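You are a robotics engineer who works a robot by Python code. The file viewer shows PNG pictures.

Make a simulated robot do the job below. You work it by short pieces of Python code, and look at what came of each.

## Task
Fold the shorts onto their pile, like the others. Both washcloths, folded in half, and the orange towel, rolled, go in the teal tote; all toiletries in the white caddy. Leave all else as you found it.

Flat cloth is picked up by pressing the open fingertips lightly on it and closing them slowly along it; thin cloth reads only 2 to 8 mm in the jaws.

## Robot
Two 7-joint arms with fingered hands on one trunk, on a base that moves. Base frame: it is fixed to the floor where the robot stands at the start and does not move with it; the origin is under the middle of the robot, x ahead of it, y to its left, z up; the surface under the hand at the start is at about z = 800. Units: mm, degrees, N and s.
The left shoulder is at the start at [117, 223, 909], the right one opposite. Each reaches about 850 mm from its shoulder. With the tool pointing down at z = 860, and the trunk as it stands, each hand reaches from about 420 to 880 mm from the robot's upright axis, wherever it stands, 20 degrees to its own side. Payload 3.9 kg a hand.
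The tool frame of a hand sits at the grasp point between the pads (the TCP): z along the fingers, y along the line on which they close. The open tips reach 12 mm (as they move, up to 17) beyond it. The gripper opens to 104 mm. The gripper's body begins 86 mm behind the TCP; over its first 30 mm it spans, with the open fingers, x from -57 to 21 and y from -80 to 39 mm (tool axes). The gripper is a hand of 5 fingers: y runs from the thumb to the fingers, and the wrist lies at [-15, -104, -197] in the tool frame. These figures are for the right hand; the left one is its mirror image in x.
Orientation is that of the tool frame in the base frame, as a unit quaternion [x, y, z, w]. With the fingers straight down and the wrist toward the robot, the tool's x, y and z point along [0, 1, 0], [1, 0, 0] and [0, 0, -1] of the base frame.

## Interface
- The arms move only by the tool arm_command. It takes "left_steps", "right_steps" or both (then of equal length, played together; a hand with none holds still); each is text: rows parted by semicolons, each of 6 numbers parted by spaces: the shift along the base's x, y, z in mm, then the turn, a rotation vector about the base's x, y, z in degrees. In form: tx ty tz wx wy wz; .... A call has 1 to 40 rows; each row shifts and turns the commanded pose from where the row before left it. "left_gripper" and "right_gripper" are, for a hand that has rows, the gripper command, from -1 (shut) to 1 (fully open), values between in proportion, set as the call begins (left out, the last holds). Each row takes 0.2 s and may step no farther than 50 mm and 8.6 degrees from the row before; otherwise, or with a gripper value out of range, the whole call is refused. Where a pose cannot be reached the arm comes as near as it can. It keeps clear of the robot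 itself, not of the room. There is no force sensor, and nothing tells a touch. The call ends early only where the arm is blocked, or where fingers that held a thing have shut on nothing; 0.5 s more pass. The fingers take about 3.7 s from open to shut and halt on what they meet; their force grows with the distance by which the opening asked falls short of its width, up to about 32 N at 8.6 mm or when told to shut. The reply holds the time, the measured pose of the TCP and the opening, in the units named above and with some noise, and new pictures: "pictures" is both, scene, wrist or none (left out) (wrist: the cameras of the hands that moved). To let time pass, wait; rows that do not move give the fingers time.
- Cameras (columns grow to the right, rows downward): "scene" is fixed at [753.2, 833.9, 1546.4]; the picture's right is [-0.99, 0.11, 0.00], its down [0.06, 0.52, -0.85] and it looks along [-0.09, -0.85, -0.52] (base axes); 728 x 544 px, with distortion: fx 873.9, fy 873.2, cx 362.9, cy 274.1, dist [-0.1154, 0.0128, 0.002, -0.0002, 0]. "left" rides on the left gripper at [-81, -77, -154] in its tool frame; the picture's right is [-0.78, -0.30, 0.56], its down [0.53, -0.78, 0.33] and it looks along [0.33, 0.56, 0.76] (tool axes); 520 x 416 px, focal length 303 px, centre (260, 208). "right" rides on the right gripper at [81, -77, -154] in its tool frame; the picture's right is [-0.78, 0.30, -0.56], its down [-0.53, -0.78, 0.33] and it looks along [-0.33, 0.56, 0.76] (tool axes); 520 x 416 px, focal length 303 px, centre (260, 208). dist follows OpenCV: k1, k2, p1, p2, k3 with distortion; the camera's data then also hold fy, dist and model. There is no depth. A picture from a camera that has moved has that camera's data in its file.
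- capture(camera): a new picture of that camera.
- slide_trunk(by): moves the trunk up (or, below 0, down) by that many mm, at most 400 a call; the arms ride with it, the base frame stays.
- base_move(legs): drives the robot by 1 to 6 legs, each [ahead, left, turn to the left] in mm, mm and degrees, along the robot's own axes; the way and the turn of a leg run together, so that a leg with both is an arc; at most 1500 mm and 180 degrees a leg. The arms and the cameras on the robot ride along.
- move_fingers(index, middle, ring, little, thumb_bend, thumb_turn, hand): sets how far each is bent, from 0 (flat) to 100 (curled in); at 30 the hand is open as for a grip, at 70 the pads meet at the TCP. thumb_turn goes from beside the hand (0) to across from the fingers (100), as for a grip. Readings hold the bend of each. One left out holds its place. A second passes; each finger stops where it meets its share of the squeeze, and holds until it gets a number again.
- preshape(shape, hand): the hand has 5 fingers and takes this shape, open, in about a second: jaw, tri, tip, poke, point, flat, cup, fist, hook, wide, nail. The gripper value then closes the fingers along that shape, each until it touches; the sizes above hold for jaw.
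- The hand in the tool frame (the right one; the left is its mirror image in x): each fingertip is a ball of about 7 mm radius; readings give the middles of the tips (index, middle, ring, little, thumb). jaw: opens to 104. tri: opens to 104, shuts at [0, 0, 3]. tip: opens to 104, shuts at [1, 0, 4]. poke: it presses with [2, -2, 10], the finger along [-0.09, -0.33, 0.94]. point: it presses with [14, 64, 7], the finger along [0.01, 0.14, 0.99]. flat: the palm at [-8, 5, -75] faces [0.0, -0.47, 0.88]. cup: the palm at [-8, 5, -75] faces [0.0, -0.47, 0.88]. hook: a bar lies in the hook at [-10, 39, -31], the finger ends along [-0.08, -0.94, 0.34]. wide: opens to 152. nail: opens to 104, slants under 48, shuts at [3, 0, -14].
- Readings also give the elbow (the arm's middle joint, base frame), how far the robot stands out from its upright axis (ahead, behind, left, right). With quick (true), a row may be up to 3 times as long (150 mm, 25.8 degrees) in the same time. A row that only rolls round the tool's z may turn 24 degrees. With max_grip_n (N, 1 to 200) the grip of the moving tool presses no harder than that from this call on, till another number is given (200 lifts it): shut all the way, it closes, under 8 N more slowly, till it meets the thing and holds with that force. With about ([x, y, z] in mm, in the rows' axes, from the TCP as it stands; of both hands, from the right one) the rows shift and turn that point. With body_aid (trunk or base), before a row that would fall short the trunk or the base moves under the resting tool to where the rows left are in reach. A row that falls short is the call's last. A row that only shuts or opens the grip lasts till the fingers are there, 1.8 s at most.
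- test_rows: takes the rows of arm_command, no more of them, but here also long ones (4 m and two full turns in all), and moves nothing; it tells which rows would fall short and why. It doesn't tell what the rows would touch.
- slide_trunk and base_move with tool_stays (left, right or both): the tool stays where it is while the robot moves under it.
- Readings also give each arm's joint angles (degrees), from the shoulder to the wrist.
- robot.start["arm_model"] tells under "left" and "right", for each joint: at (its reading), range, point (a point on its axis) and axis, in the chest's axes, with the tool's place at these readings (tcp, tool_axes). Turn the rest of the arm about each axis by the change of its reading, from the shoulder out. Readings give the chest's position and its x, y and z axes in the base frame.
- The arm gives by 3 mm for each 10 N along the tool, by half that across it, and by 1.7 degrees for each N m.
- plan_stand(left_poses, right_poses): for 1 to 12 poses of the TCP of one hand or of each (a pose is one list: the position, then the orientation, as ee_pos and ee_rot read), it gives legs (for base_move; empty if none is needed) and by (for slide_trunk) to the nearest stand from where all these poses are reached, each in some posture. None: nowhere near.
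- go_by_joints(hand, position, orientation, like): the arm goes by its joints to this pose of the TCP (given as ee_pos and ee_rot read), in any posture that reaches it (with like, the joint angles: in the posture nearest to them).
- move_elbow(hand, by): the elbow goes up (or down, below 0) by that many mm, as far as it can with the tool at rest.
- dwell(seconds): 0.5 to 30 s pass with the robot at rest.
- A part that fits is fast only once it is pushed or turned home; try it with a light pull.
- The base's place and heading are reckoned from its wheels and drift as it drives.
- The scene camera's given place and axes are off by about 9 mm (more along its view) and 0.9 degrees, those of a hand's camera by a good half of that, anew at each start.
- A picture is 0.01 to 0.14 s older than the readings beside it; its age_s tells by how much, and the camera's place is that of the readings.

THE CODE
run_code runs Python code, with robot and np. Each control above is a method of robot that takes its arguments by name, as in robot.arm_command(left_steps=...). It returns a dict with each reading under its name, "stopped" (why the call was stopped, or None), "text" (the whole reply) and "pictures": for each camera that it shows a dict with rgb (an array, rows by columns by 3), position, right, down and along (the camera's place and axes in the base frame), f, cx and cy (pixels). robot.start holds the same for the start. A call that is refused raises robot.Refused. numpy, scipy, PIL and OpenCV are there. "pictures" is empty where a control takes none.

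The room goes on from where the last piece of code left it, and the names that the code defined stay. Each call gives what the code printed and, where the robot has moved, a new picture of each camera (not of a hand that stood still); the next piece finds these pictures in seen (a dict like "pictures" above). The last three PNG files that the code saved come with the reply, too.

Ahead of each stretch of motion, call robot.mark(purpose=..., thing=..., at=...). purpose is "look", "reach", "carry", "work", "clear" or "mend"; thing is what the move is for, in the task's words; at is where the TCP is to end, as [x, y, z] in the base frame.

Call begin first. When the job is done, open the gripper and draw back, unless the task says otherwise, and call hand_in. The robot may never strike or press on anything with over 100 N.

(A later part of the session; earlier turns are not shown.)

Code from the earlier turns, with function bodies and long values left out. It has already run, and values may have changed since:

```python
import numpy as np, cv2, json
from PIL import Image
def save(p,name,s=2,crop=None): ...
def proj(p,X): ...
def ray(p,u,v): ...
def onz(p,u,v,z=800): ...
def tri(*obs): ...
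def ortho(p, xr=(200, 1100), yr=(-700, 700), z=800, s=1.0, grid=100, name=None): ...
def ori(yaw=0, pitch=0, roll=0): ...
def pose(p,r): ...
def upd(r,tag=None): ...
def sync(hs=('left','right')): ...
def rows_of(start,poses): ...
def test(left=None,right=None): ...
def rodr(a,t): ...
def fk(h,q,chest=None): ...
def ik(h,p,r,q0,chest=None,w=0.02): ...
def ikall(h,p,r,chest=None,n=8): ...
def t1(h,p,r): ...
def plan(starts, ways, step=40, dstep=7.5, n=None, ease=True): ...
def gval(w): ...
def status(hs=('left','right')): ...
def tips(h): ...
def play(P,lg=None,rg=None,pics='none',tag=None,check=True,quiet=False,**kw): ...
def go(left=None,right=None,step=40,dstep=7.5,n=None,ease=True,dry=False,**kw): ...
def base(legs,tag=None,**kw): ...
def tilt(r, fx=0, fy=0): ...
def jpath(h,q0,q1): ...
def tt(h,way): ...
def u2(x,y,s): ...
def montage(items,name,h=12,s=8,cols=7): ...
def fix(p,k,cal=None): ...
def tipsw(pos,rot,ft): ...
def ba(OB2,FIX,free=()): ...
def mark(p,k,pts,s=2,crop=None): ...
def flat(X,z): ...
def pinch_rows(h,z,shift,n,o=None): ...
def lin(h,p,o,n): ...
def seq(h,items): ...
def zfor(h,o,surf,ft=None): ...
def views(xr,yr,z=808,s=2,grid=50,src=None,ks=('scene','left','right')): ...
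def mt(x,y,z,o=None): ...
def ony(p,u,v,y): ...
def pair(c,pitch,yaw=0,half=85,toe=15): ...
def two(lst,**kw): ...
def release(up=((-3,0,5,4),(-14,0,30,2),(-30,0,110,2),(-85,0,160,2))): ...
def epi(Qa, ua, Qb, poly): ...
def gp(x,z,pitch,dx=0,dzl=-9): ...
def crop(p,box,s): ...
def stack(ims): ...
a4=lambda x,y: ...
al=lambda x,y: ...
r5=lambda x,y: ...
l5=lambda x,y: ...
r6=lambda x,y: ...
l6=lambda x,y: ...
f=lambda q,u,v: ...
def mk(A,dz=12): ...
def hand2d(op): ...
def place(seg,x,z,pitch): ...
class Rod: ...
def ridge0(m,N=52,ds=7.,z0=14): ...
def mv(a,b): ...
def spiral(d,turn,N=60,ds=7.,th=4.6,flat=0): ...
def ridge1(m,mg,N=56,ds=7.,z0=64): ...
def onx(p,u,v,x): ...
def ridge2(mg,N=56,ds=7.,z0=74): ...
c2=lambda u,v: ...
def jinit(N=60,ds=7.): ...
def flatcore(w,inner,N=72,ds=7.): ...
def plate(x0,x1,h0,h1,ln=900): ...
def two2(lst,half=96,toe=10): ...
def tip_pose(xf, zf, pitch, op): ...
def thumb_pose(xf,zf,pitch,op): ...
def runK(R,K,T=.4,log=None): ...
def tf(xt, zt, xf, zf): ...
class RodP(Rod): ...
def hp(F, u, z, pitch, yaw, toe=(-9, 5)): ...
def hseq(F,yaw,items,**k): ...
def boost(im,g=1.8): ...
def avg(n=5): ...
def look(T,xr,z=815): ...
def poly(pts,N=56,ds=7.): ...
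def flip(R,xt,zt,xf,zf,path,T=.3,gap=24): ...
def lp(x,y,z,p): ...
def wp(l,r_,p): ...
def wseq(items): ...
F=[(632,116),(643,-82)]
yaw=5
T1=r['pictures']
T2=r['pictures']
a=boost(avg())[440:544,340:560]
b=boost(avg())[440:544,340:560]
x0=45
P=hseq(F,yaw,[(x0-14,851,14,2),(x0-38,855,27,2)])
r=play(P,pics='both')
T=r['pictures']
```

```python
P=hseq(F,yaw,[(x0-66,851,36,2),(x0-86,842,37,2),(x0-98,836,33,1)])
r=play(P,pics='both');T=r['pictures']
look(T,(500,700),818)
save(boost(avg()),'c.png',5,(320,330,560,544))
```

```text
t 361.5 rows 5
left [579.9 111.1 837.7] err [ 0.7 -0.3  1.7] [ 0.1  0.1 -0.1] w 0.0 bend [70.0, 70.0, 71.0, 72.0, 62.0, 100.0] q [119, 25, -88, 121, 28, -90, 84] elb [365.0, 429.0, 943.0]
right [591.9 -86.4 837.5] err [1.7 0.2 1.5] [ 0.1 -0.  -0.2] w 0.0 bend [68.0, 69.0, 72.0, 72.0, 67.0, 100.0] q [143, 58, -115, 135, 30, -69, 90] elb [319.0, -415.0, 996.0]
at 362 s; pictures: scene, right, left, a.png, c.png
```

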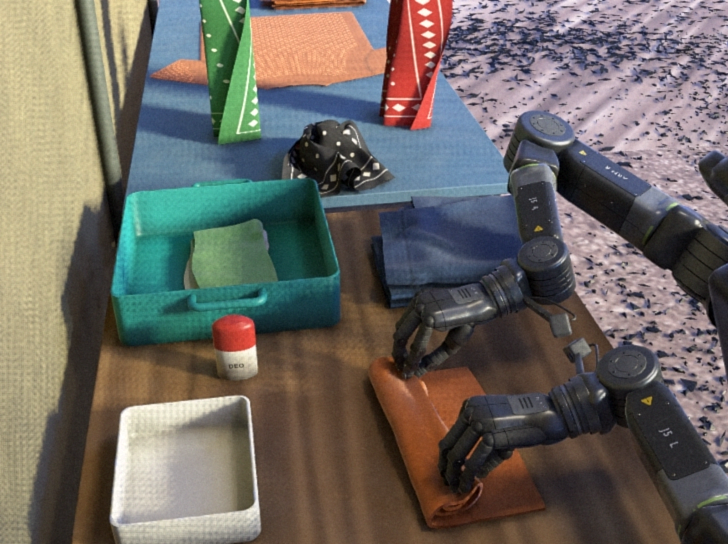

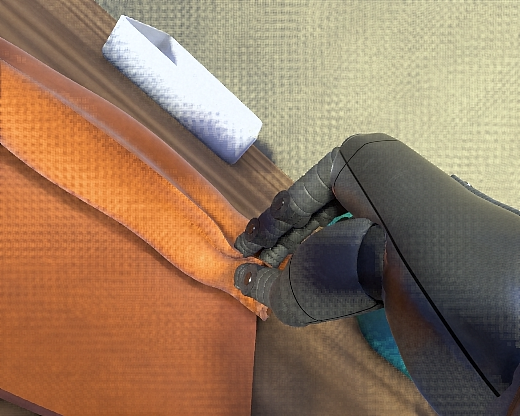

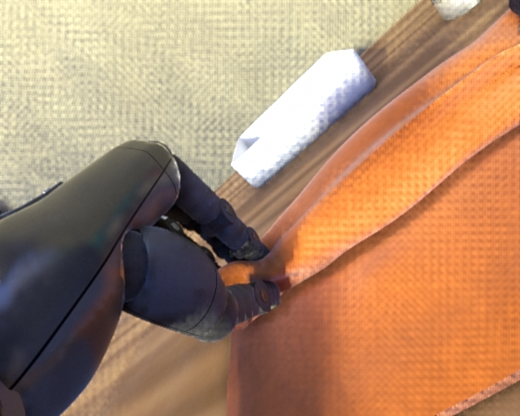

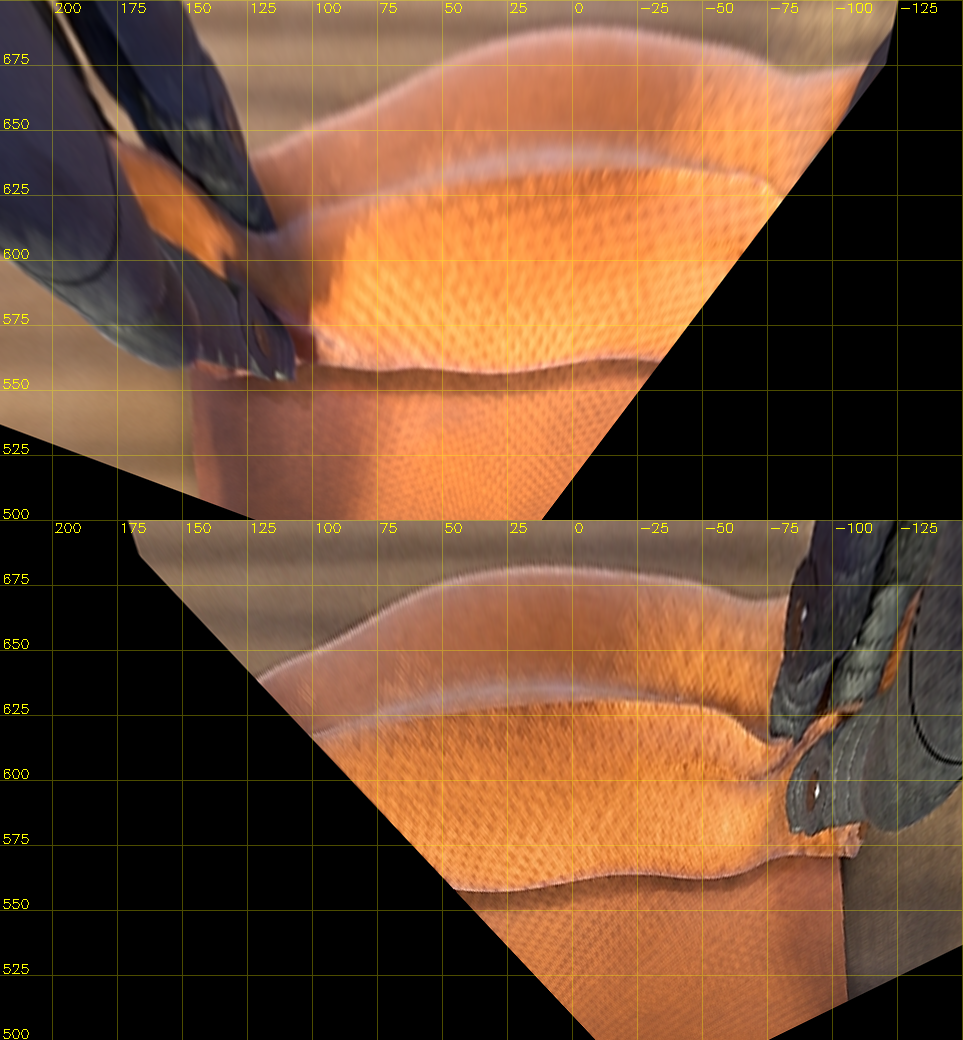

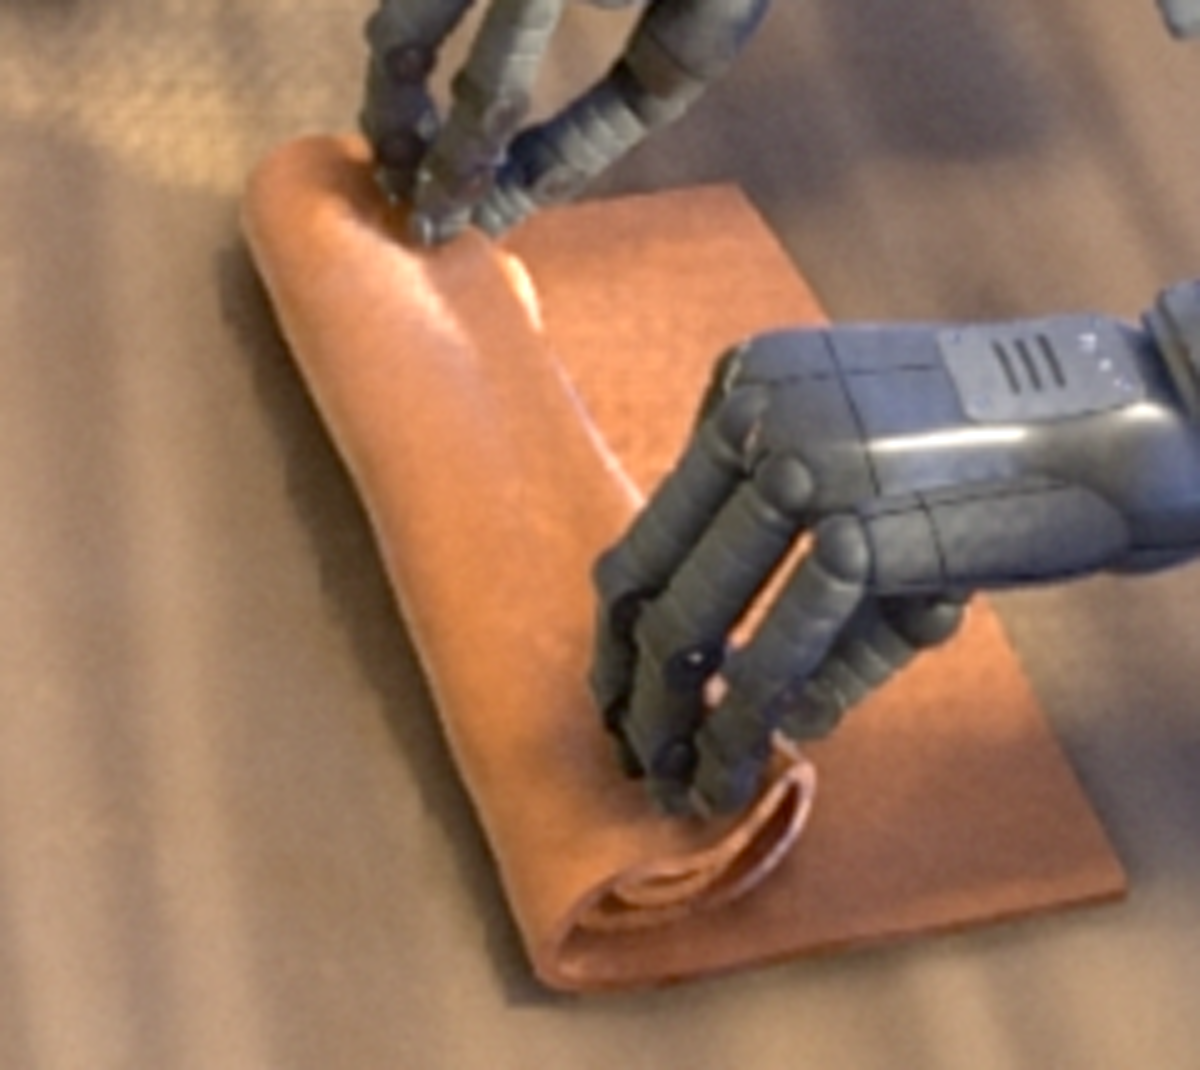

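```python
def hseq2(F,yaw,items):
    a=[((hp(F,l[0],l[1],l[2],yaw)[0],hp(F,r_[0],r_[1],r_[2],yaw)[1]),n) for l,r_,n in items]
    return {h:seq(h,[(w[i][0],w[i][1],n) for w,n in a]) for i,h in enumerate(('left','right'))}
u=x0-98
P=hseq2(F,yaw,[((u-2,837,29),(u+1,840,29),4),((u-7,835,21),(u-2,836,18),3),((u-28,836,17),(u-38,834,15),3),((u-37,856,10),(u-50,856,8),1)])
r=play(P,lg=24,rg=44)
robot.mark(purpose='reach',thing='orange towel',at=[600,113,882])
P=hseq(F,yaw,[(u-30,880,0,2),(u-2,886,-9,2),(u+20,882,-16,2)])
r=play(P,lg=50,rg=50,pics='both');T=r['pictures']
look(T,(460,680),818);save(boost(avg()),'c.png',8,(400,460,570,544))
```

```text
t 364.4 rows 11
left [542.8 108.6 855.4] err [ 0.5  0.4 -0.6] [-0.1  0.4 -0.1] w 22.8 bend [59.0, 61.0, 64.0, 63.0, 65.0, 100.0] q [123, 24, -77, 113, 59, -93, 75] elb [363.0, 422.0, 969.0]
right [542.3 -91.5 856.2] err [ 1.9 -0.5  0.2] [-0.1  0.1 -0.1] w 44.4 bend [53.0, 53.0, 53.0, 53.0, 53.0, 100.0] q [152, 56, -108, 127, 74, -72, 70] elb [307.0, -410.0, 1031.0]
t 366.6 rows 6
left [600.5 114.  881.1] err [ 1.4  0.9 -0.9] [ 0.1  0.1 -0. ] w 48.8 bend [51.0, 51.0, 51.0, 50.0, 51.0, 100.0] q [124, 13, -72, 73, 80, -98, 50] elb [383.0, 364.0, 982.0]
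right [612.5 -84.7 882.2] err [2.4 0.2 0.2] [ 0.3  0.1 -0.1] w 49.2 bend [51.0, 51.0, 51.0, 51.0, 51.0, 100.0] q [145, 40, -104, 87, 102, -82, 42] elb [368.0, -336.0, 1049.0]
at 367 s; pictures: scene, right, left, a.png, c.png
```

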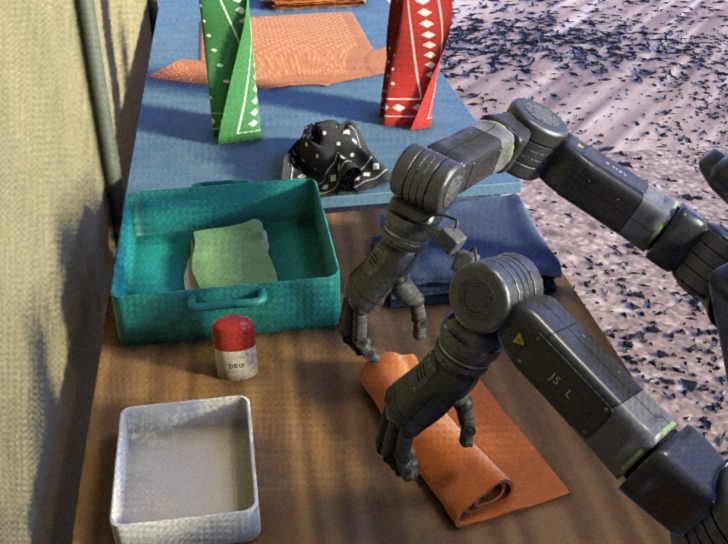

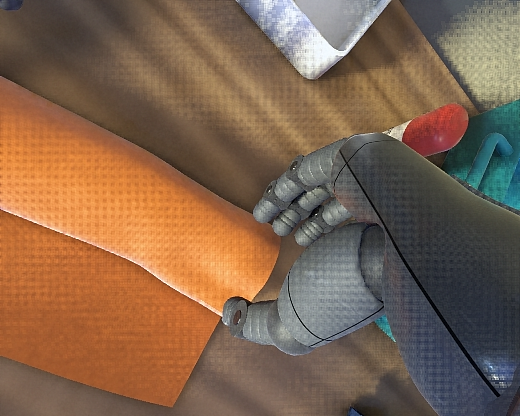

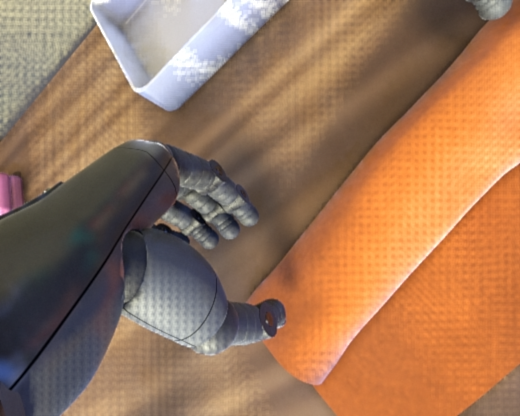

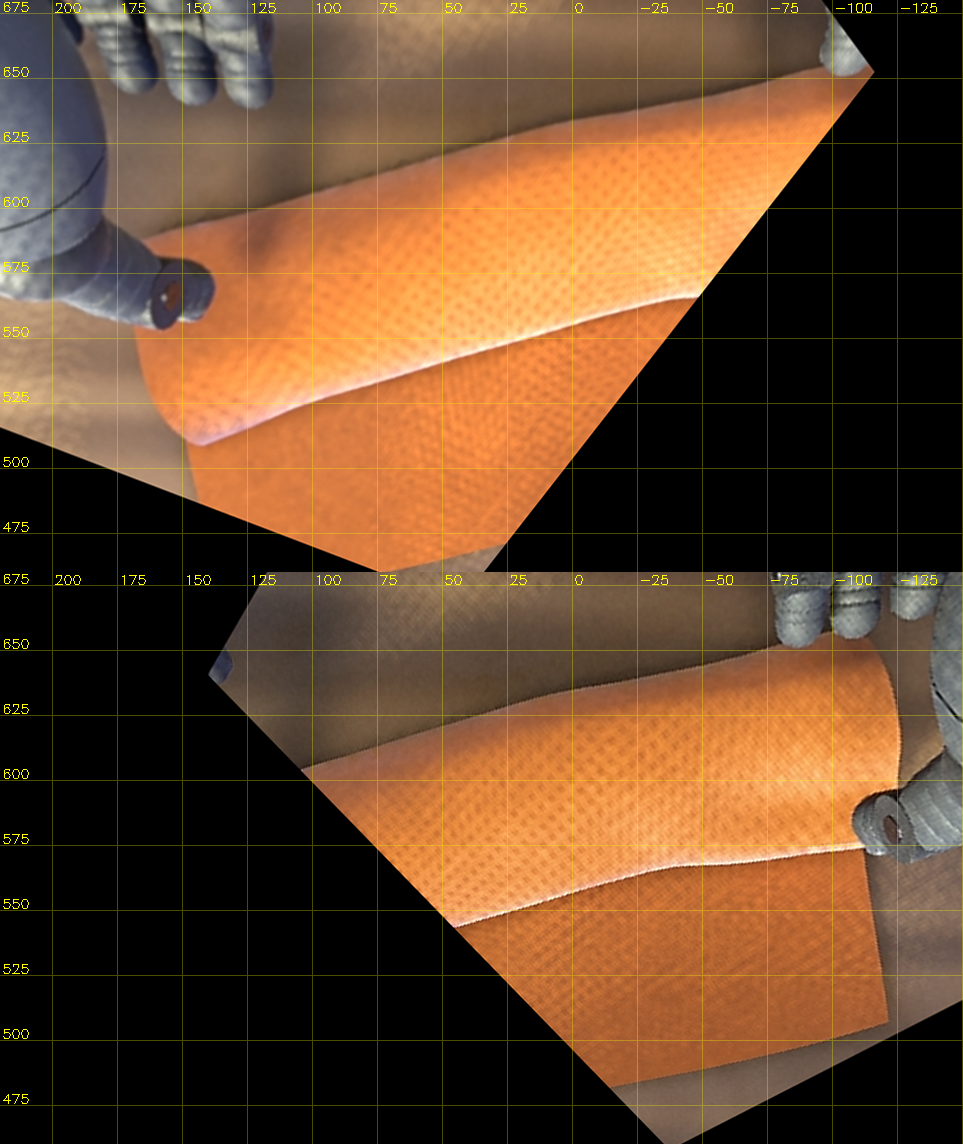

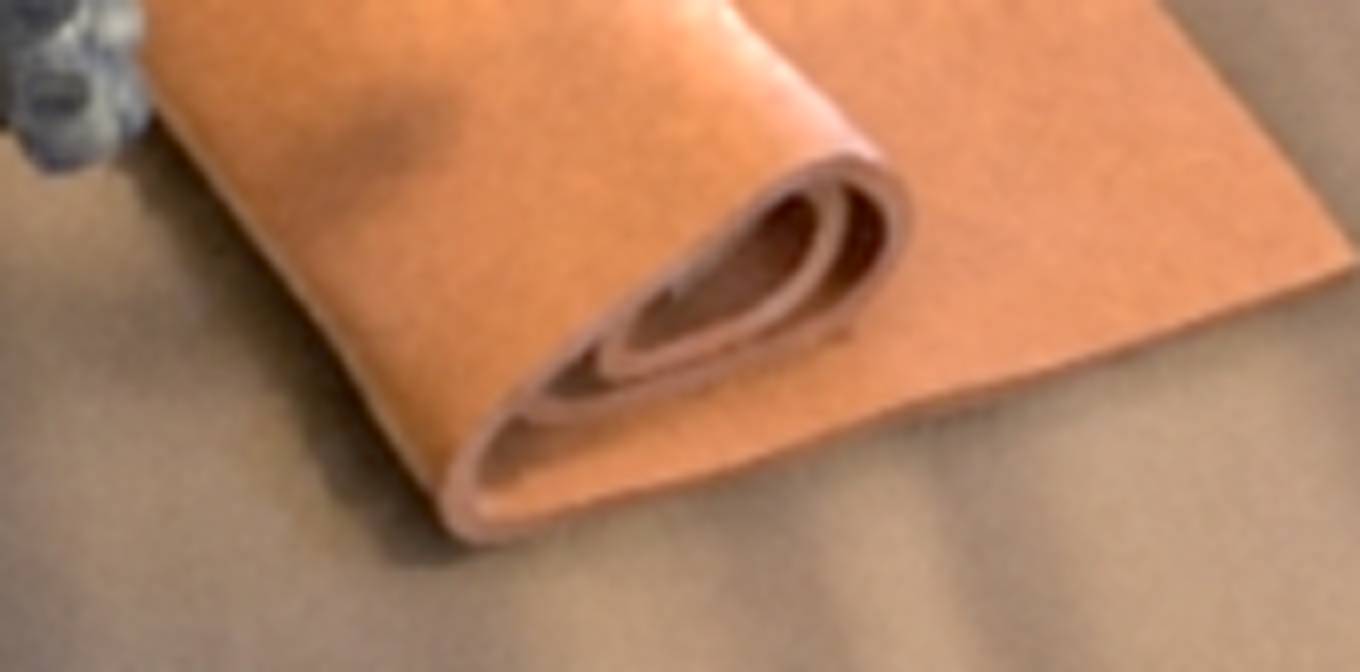

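```python
F=[(600,121),(648,-69)];yaw=14
robot.mark(purpose='reach',thing='orange towel',at=[579,116,826])
P=hseq(F,yaw,[(-20,866,-20,2),(-21,844,-23,2),(-22,830,-24,1),(-22,825,-24,2)])
r=play(P,lg=60,rg=60,pics='wrist');T1=r['pictures']
print(tips('left').round(),tips('right').round())
robot.mark(purpose='work',thing='orange towel',at=[670,115,842])
P=hseq(F,yaw,[(-23,822,-24,4),(-24,819,-22,4),(-25,820,-19,4)])
r=play(P,lg=0,rg=0,max_grip_n=12,pics='both');T=r['pictures']
look(T,(480,690),825);save(boost(avg()),'c.png',8,(400,460,570,544))
Image.fromarray(np.vstack([np.hstack([t['left']['rgb'],t['right']['rgb']]) for t in (T1,T)])).save('b.png')
```

```text
t 368.5 rows 7
left [579.9 117.  825.6] err [1.2 1.3 0.6] [-0.1 -0.1  0.3] w 58.0 bend [48.0, 48.0, 47.0, 47.0, 47.0, 100.0] q [119, 15, -74, 77, 82, -99, 61] elb [385.0, 376.0, 952.0]
right [628.3 -74.4 826. ] err [ 1.6 -0.1  1. ] [-0.1 -0.   0.1] w 59.2 bend [47.0, 47.0, 47.0, 47.0, 47.0, 100.0] q [137, 35, -105, 77, 105, -81, 29] elb [397.0, -308.0, 1024.0]
[[612. 114. 809.]
 [610. 130. 807.]
 [611. 146. 808.]
 [617. 164. 818.]
 [544. 114. 838.]] [[ 657.  -58.  807.]
 [ 662.  -74.  806.]
 [ 669.  -89.  810.]
 [ 680. -102.  820.]
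 [ 595.  -86.  838.]]
t 373.7 rows 12
left [577.9 116.6 823.2] err [2.2 1.6 3.2] [-0.4  0.3  0.1] w 0.4 bend [70.0, 71.0, 71.0, 72.0, 59.0, 100.0] q [119, 16, -75, 82, 79, -97, 64] elb [383.0, 383.0, 951.0]
right [626.5 -74.  823.3] err [2.8 1.  3.3] [-0.   0.   0.1] w 0.4 bend [68.0, 70.0, 71.0, 72.0, 62.0, 100.0] q [138, 38, -105, 83, 102, -77, 32] elb [389.0, -323.0, 1021.0]
at 374 s; pictures: scene, right, left, a.png, c.png, b.png
```

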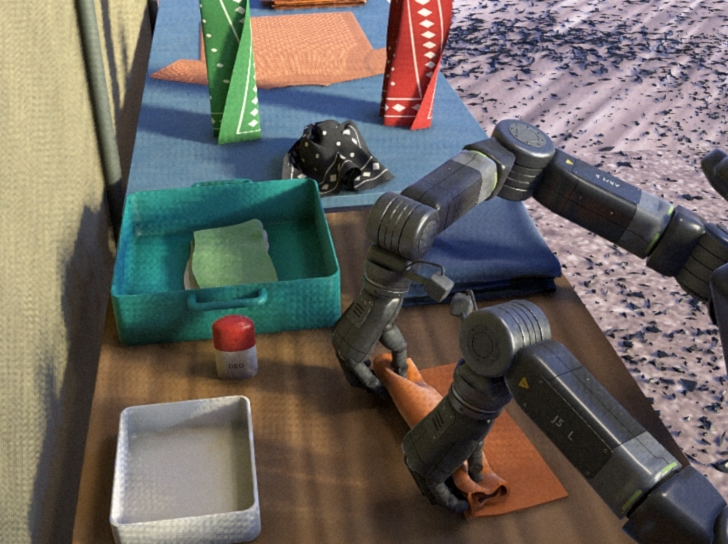

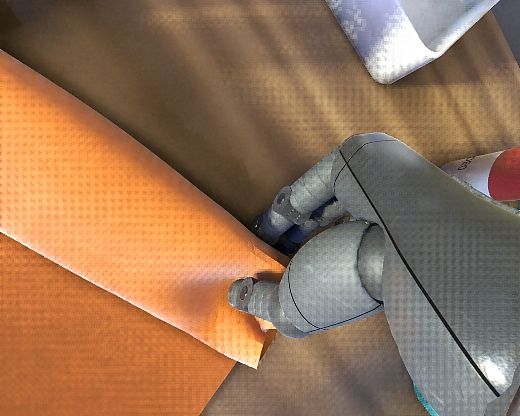

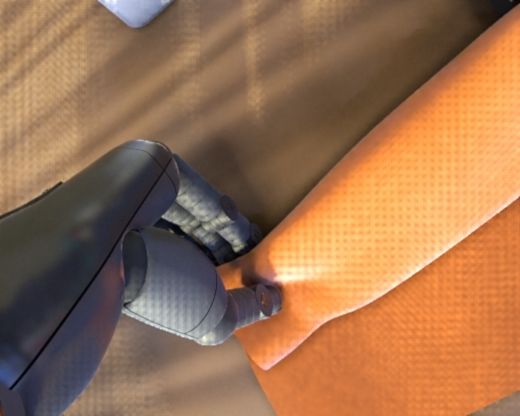

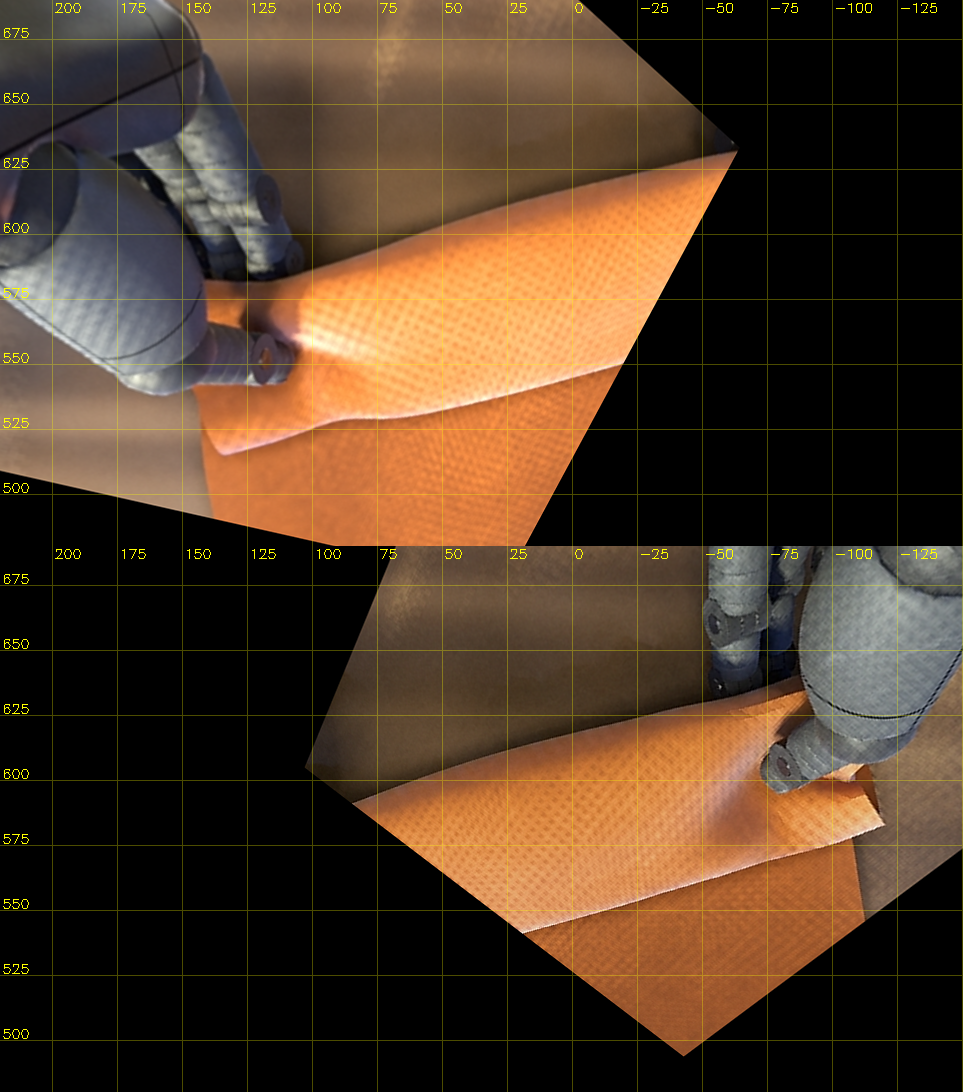

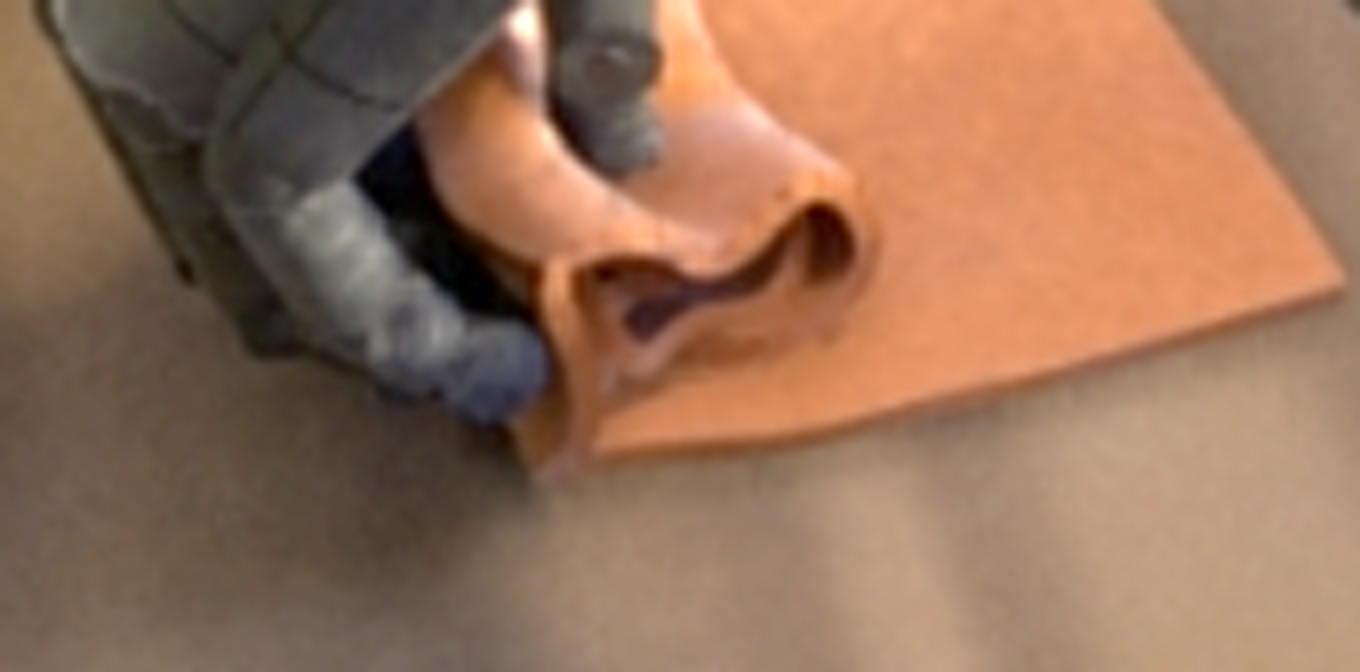

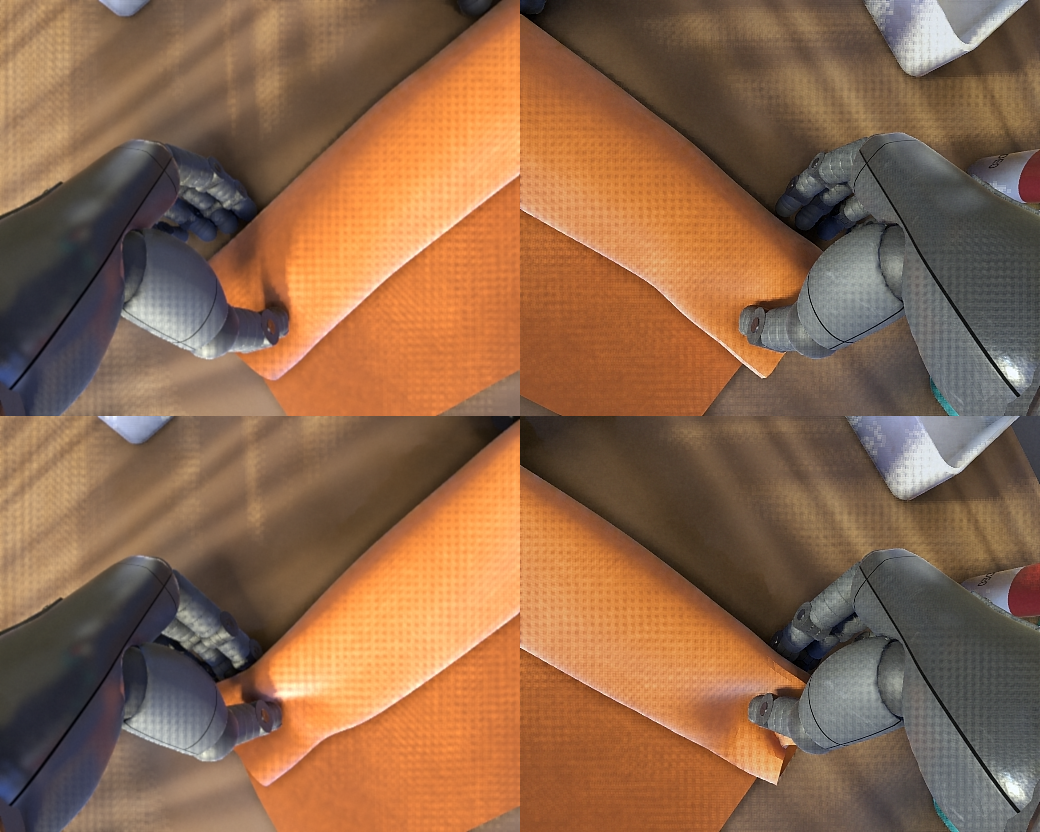

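```python
def blend(t,z,p):
    A=np.array([[575.7,115],[623.7,-75]]);B=np.array([[676,117],[693,-78.5]]);Q=A+(B-A)*t
    return hp([Q[0],Q[1]],0,z,p,14-9*min(t,1))
it=[(blend(.06,827,-16),1),(blend(.35,831,-12),2),(blend(.72,834,-8),2),(blend(1.02,838,-4),2),(blend(1,843,0),2)]
P={h:seq(h,[(w[i][0],w[i][1],n) for w,n in it]) for i,h in enumerate(('left','right'))}
r=play(P,pics='both');T=r['pictures']
look(T,(520,740),820);save(boost(avg()),'c.png',6,(320,420,540,544))
```

```text
t 375.9 rows 9
left [677.8 118.2 841.9] err [ 1.8  1.2 -1.1] [0.  0.3 0. ] w 0.4 bend [69.0, 70.0, 71.0, 72.0, 60.0, 100.0] q [120, 13, -77, 73, 65, -82, 49] elb [388.0, 367.0, 957.0]
right [695.3 -78.6 842.7] err [ 2.3 -0.1 -0.3] [0.2 0.  0.2] w 0.4 bend [67.0, 70.0, 71.0, 72.0, 62.0, 100.0] q [141, 39, -109, 86, 86, -63, 45] elb [381.0, -330.0, 1030.0]
at 376 s; pictures: scene, right, left, a.png, c.png
```

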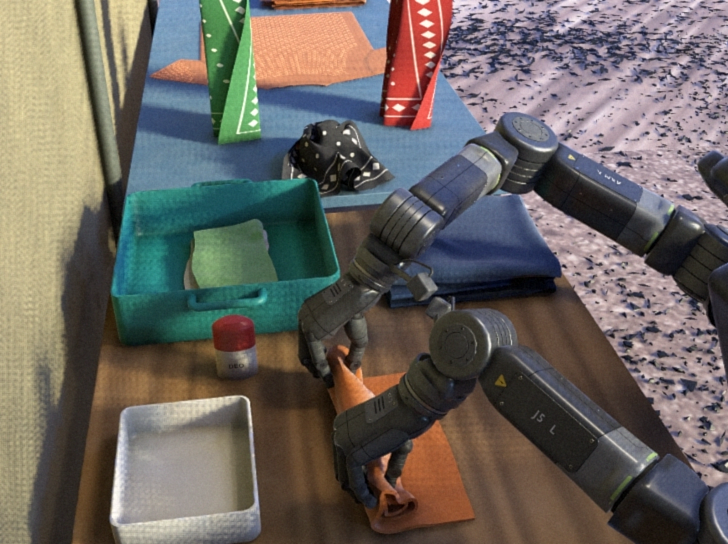

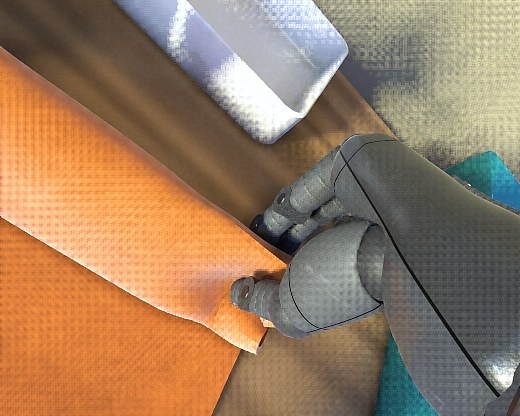

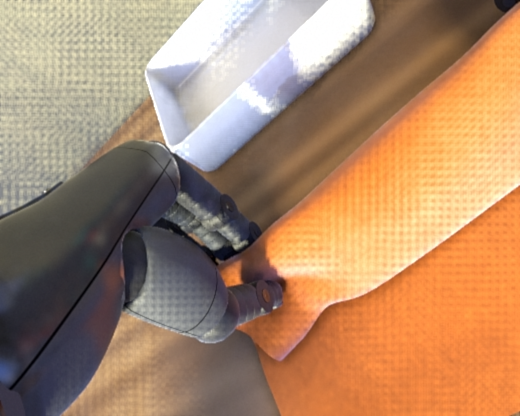

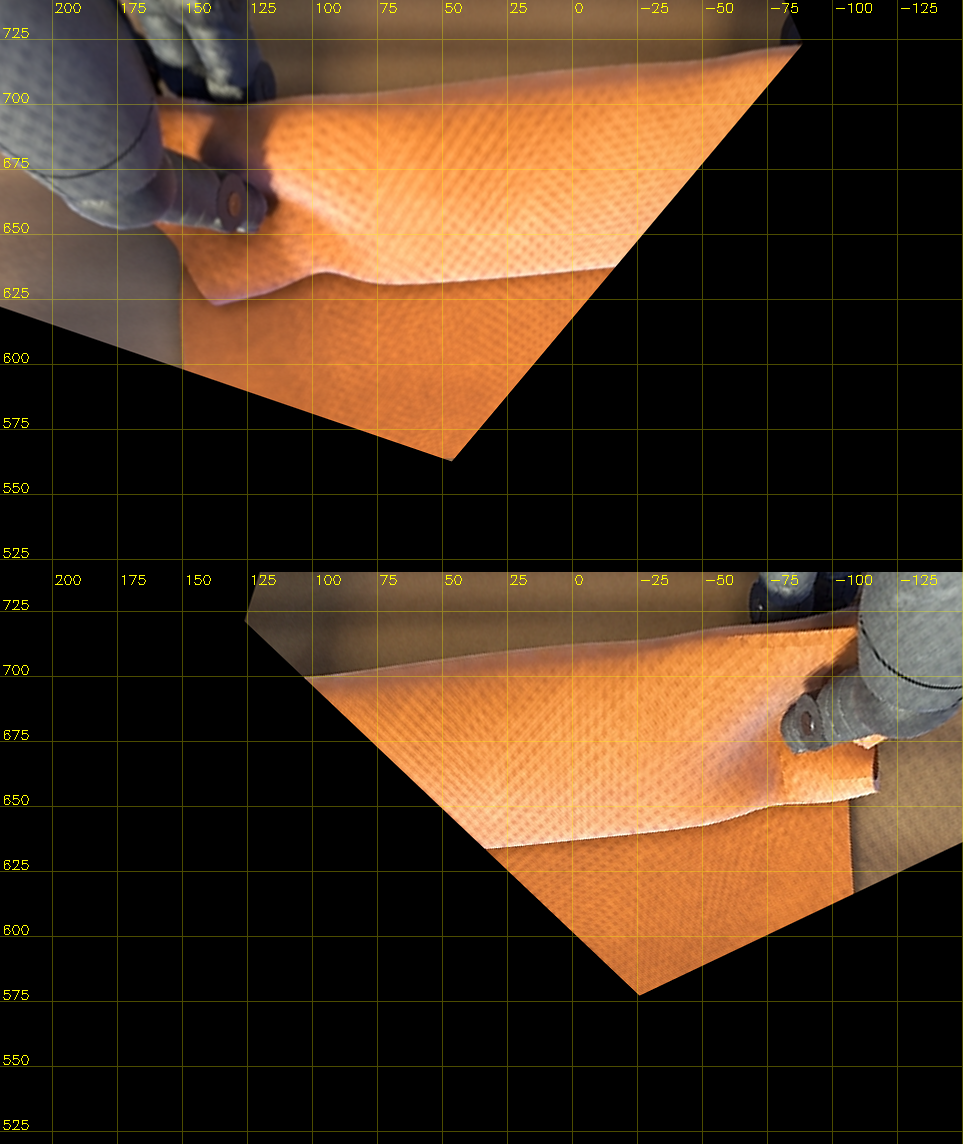

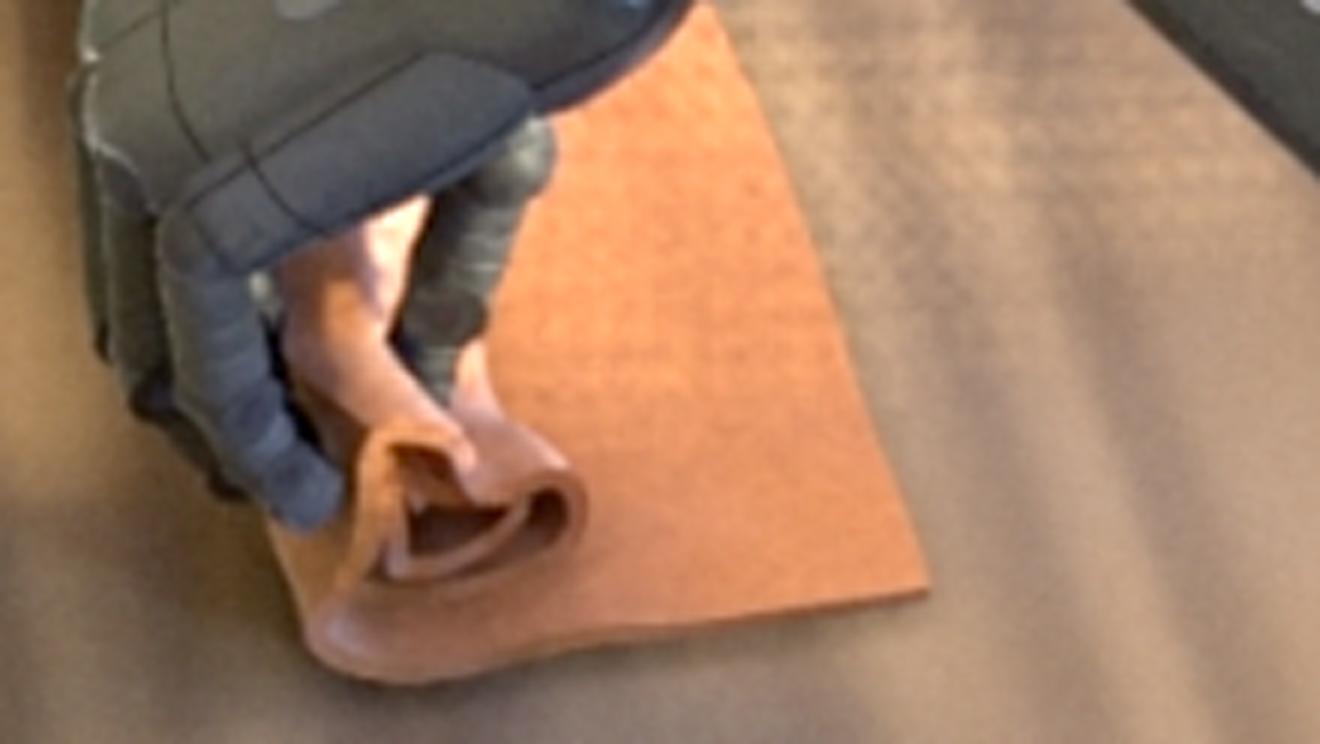

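```python
F=[(676,117),(693,-78.5)];yaw=5
P=hseq(F,yaw,[(-12,851,14,2),(-34,854,27,2),(-60,851,36,2),(-82,844,37,2),(-96,838,33,1)])
r=play(P,pics='both');T=r['pictures']
look(T,(500,700),818)
save(boost(avg()),'c.png',5,(320,330,560,544))
```

```text
t 378.4 rows 9
left [581.7 109.4 837.8] err [ 1.3  0.8 -0.2] [-0.1  0.   0. ] w 0.4 bend [68.0, 70.0, 72.0, 72.0, 60.0, 100.0] q [118, 24, -87, 121, 27, -90, 83] elb [366.0, 427.0, 938.0]
right [599.  -86.9 838.4] err [ 1.6 -0.   0.4] [ 0.1 -0.3  0.1] w 0.0 bend [66.0, 69.0, 71.0, 72.0, 63.0, 100.0] q [141, 58, -113, 134, 29, -68, 89] elb [321.0, -415.9, 991.0]
at 378 s; pictures: scene, right, left, a.png, c.png
```

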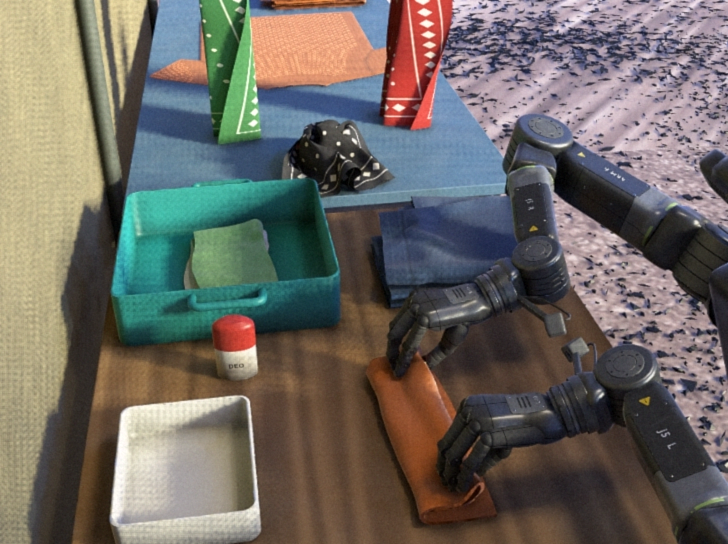

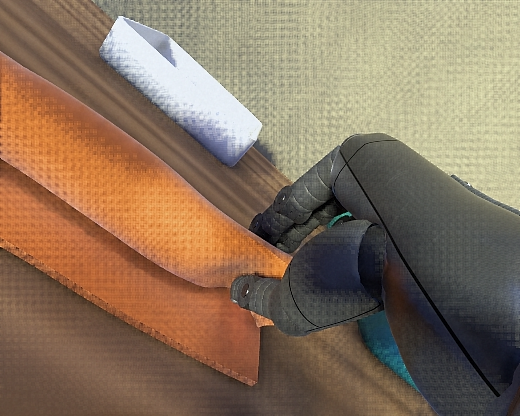

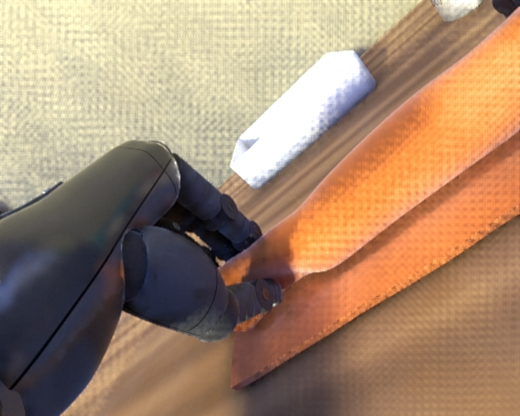

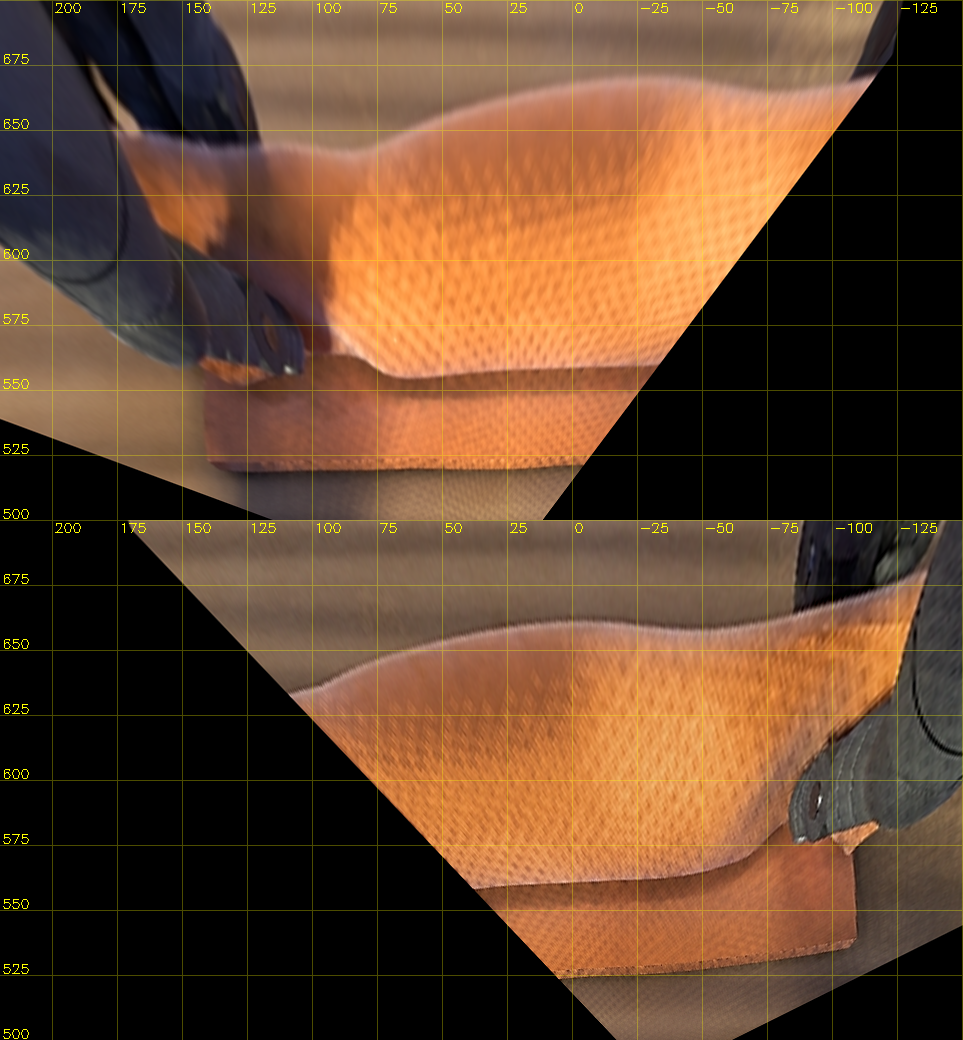

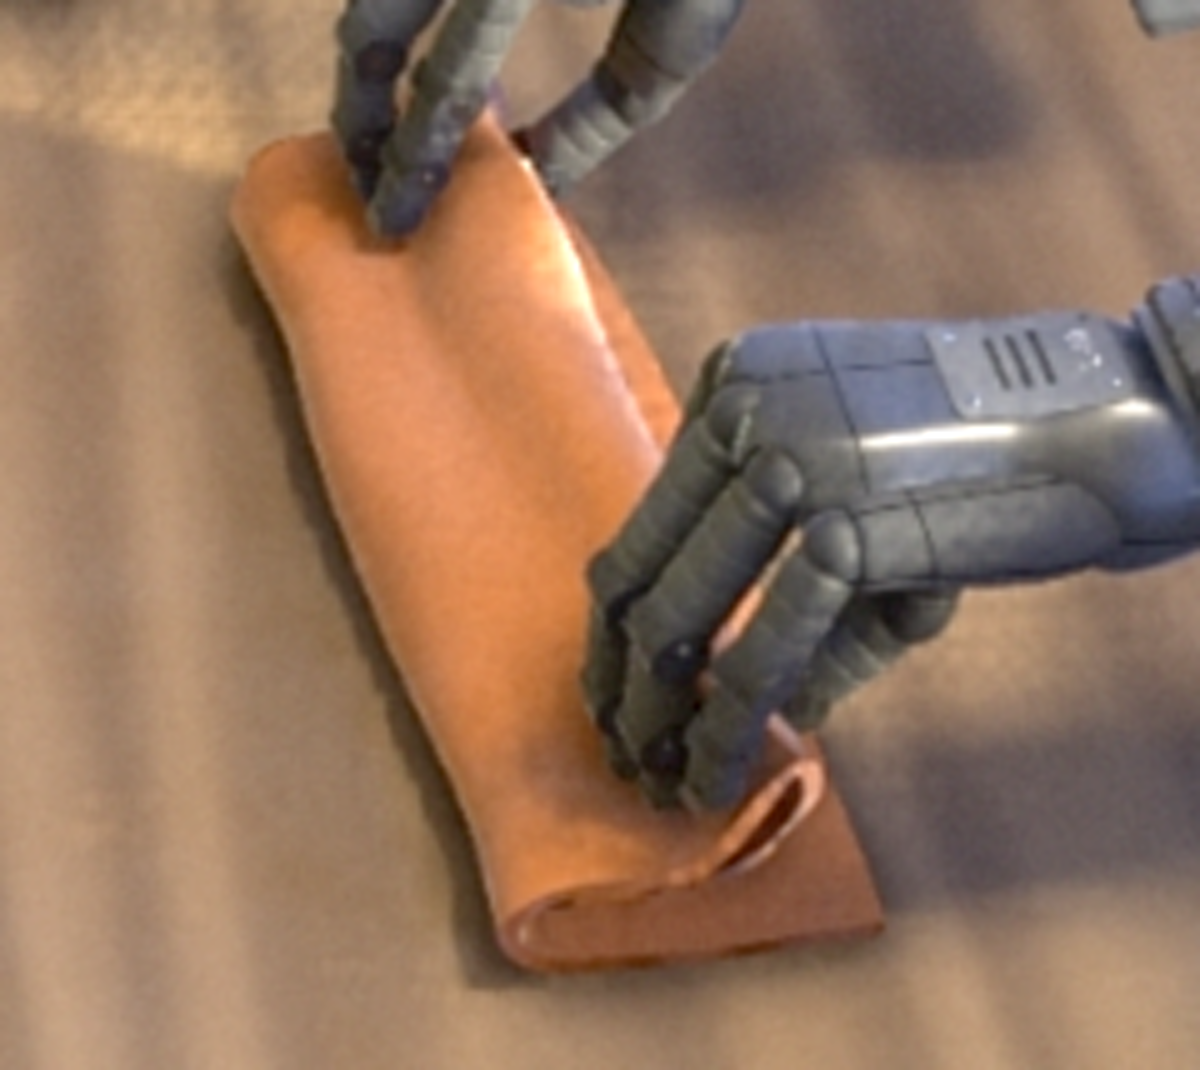

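```python
u=-96
P=hseq(F,yaw,[(u-2,838,29,3),(u-8,837,21,3),(u-28,838,17,2),(u-38,858,10,1)])
r=play(P,lg=28,rg=28)
robot.mark(purpose='reach',thing='orange towel',at=[575,110,885])
P=hseq(F,yaw,[(u-34,880,3,2),(u-18,888,-3,2),(u-6,886,-8,2)])
r=play(P,lg=96,rg=96,pics='both');T=r['pictures']
look(T,(460,680),818);save(boost(avg()),'c.png',8,(400,460,570,544))
```

```text
t 380.9 rows 9
left [543.6 105.9 856.4] err [ 1.1  0.6 -1.6] [-0.1  0.   0.1] w 26.8 bend [58.0, 59.0, 63.0, 63.0, 62.0, 100.0] q [122, 23, -77, 113, 59, -94, 75] elb [366.0, 419.0, 967.0]
right [561.7 -91.  857.9] err [ 2.2 -0.8 -0.1] [ 0.1 -0.1  0. ] w 26.8 bend [59.0, 60.0, 63.0, 63.0, 61.0, 100.0] q [152, 56, -110, 125, 72, -69, 70] elb [310.0, -407.0, 1031.0]
t 383.1 rows 6
left [575.5 108.2 884.8] err [ 1.1  0.1 -1.2] [-0.1  0.3  0.1] w 94.0 bend [34.0, 33.0, 33.0, 33.0, 33.0, 98.0] q [124, 17, -72, 87, 76, -97, 58] elb [376.0, 386.0, 981.0]
right [593.4 -88.3 885.8] err [ 2.  -0.9 -0.2] [0.3 0.1 0.2] w 96.0 bend [33.0, 33.0, 33.0, 34.0, 34.0, 98.0] q [147, 46, -103, 99, 94, -79, 50] elb [348.0, -364.0, 1044.0]
at 383 s; pictures: scene, right, left, a.png, c.png
```

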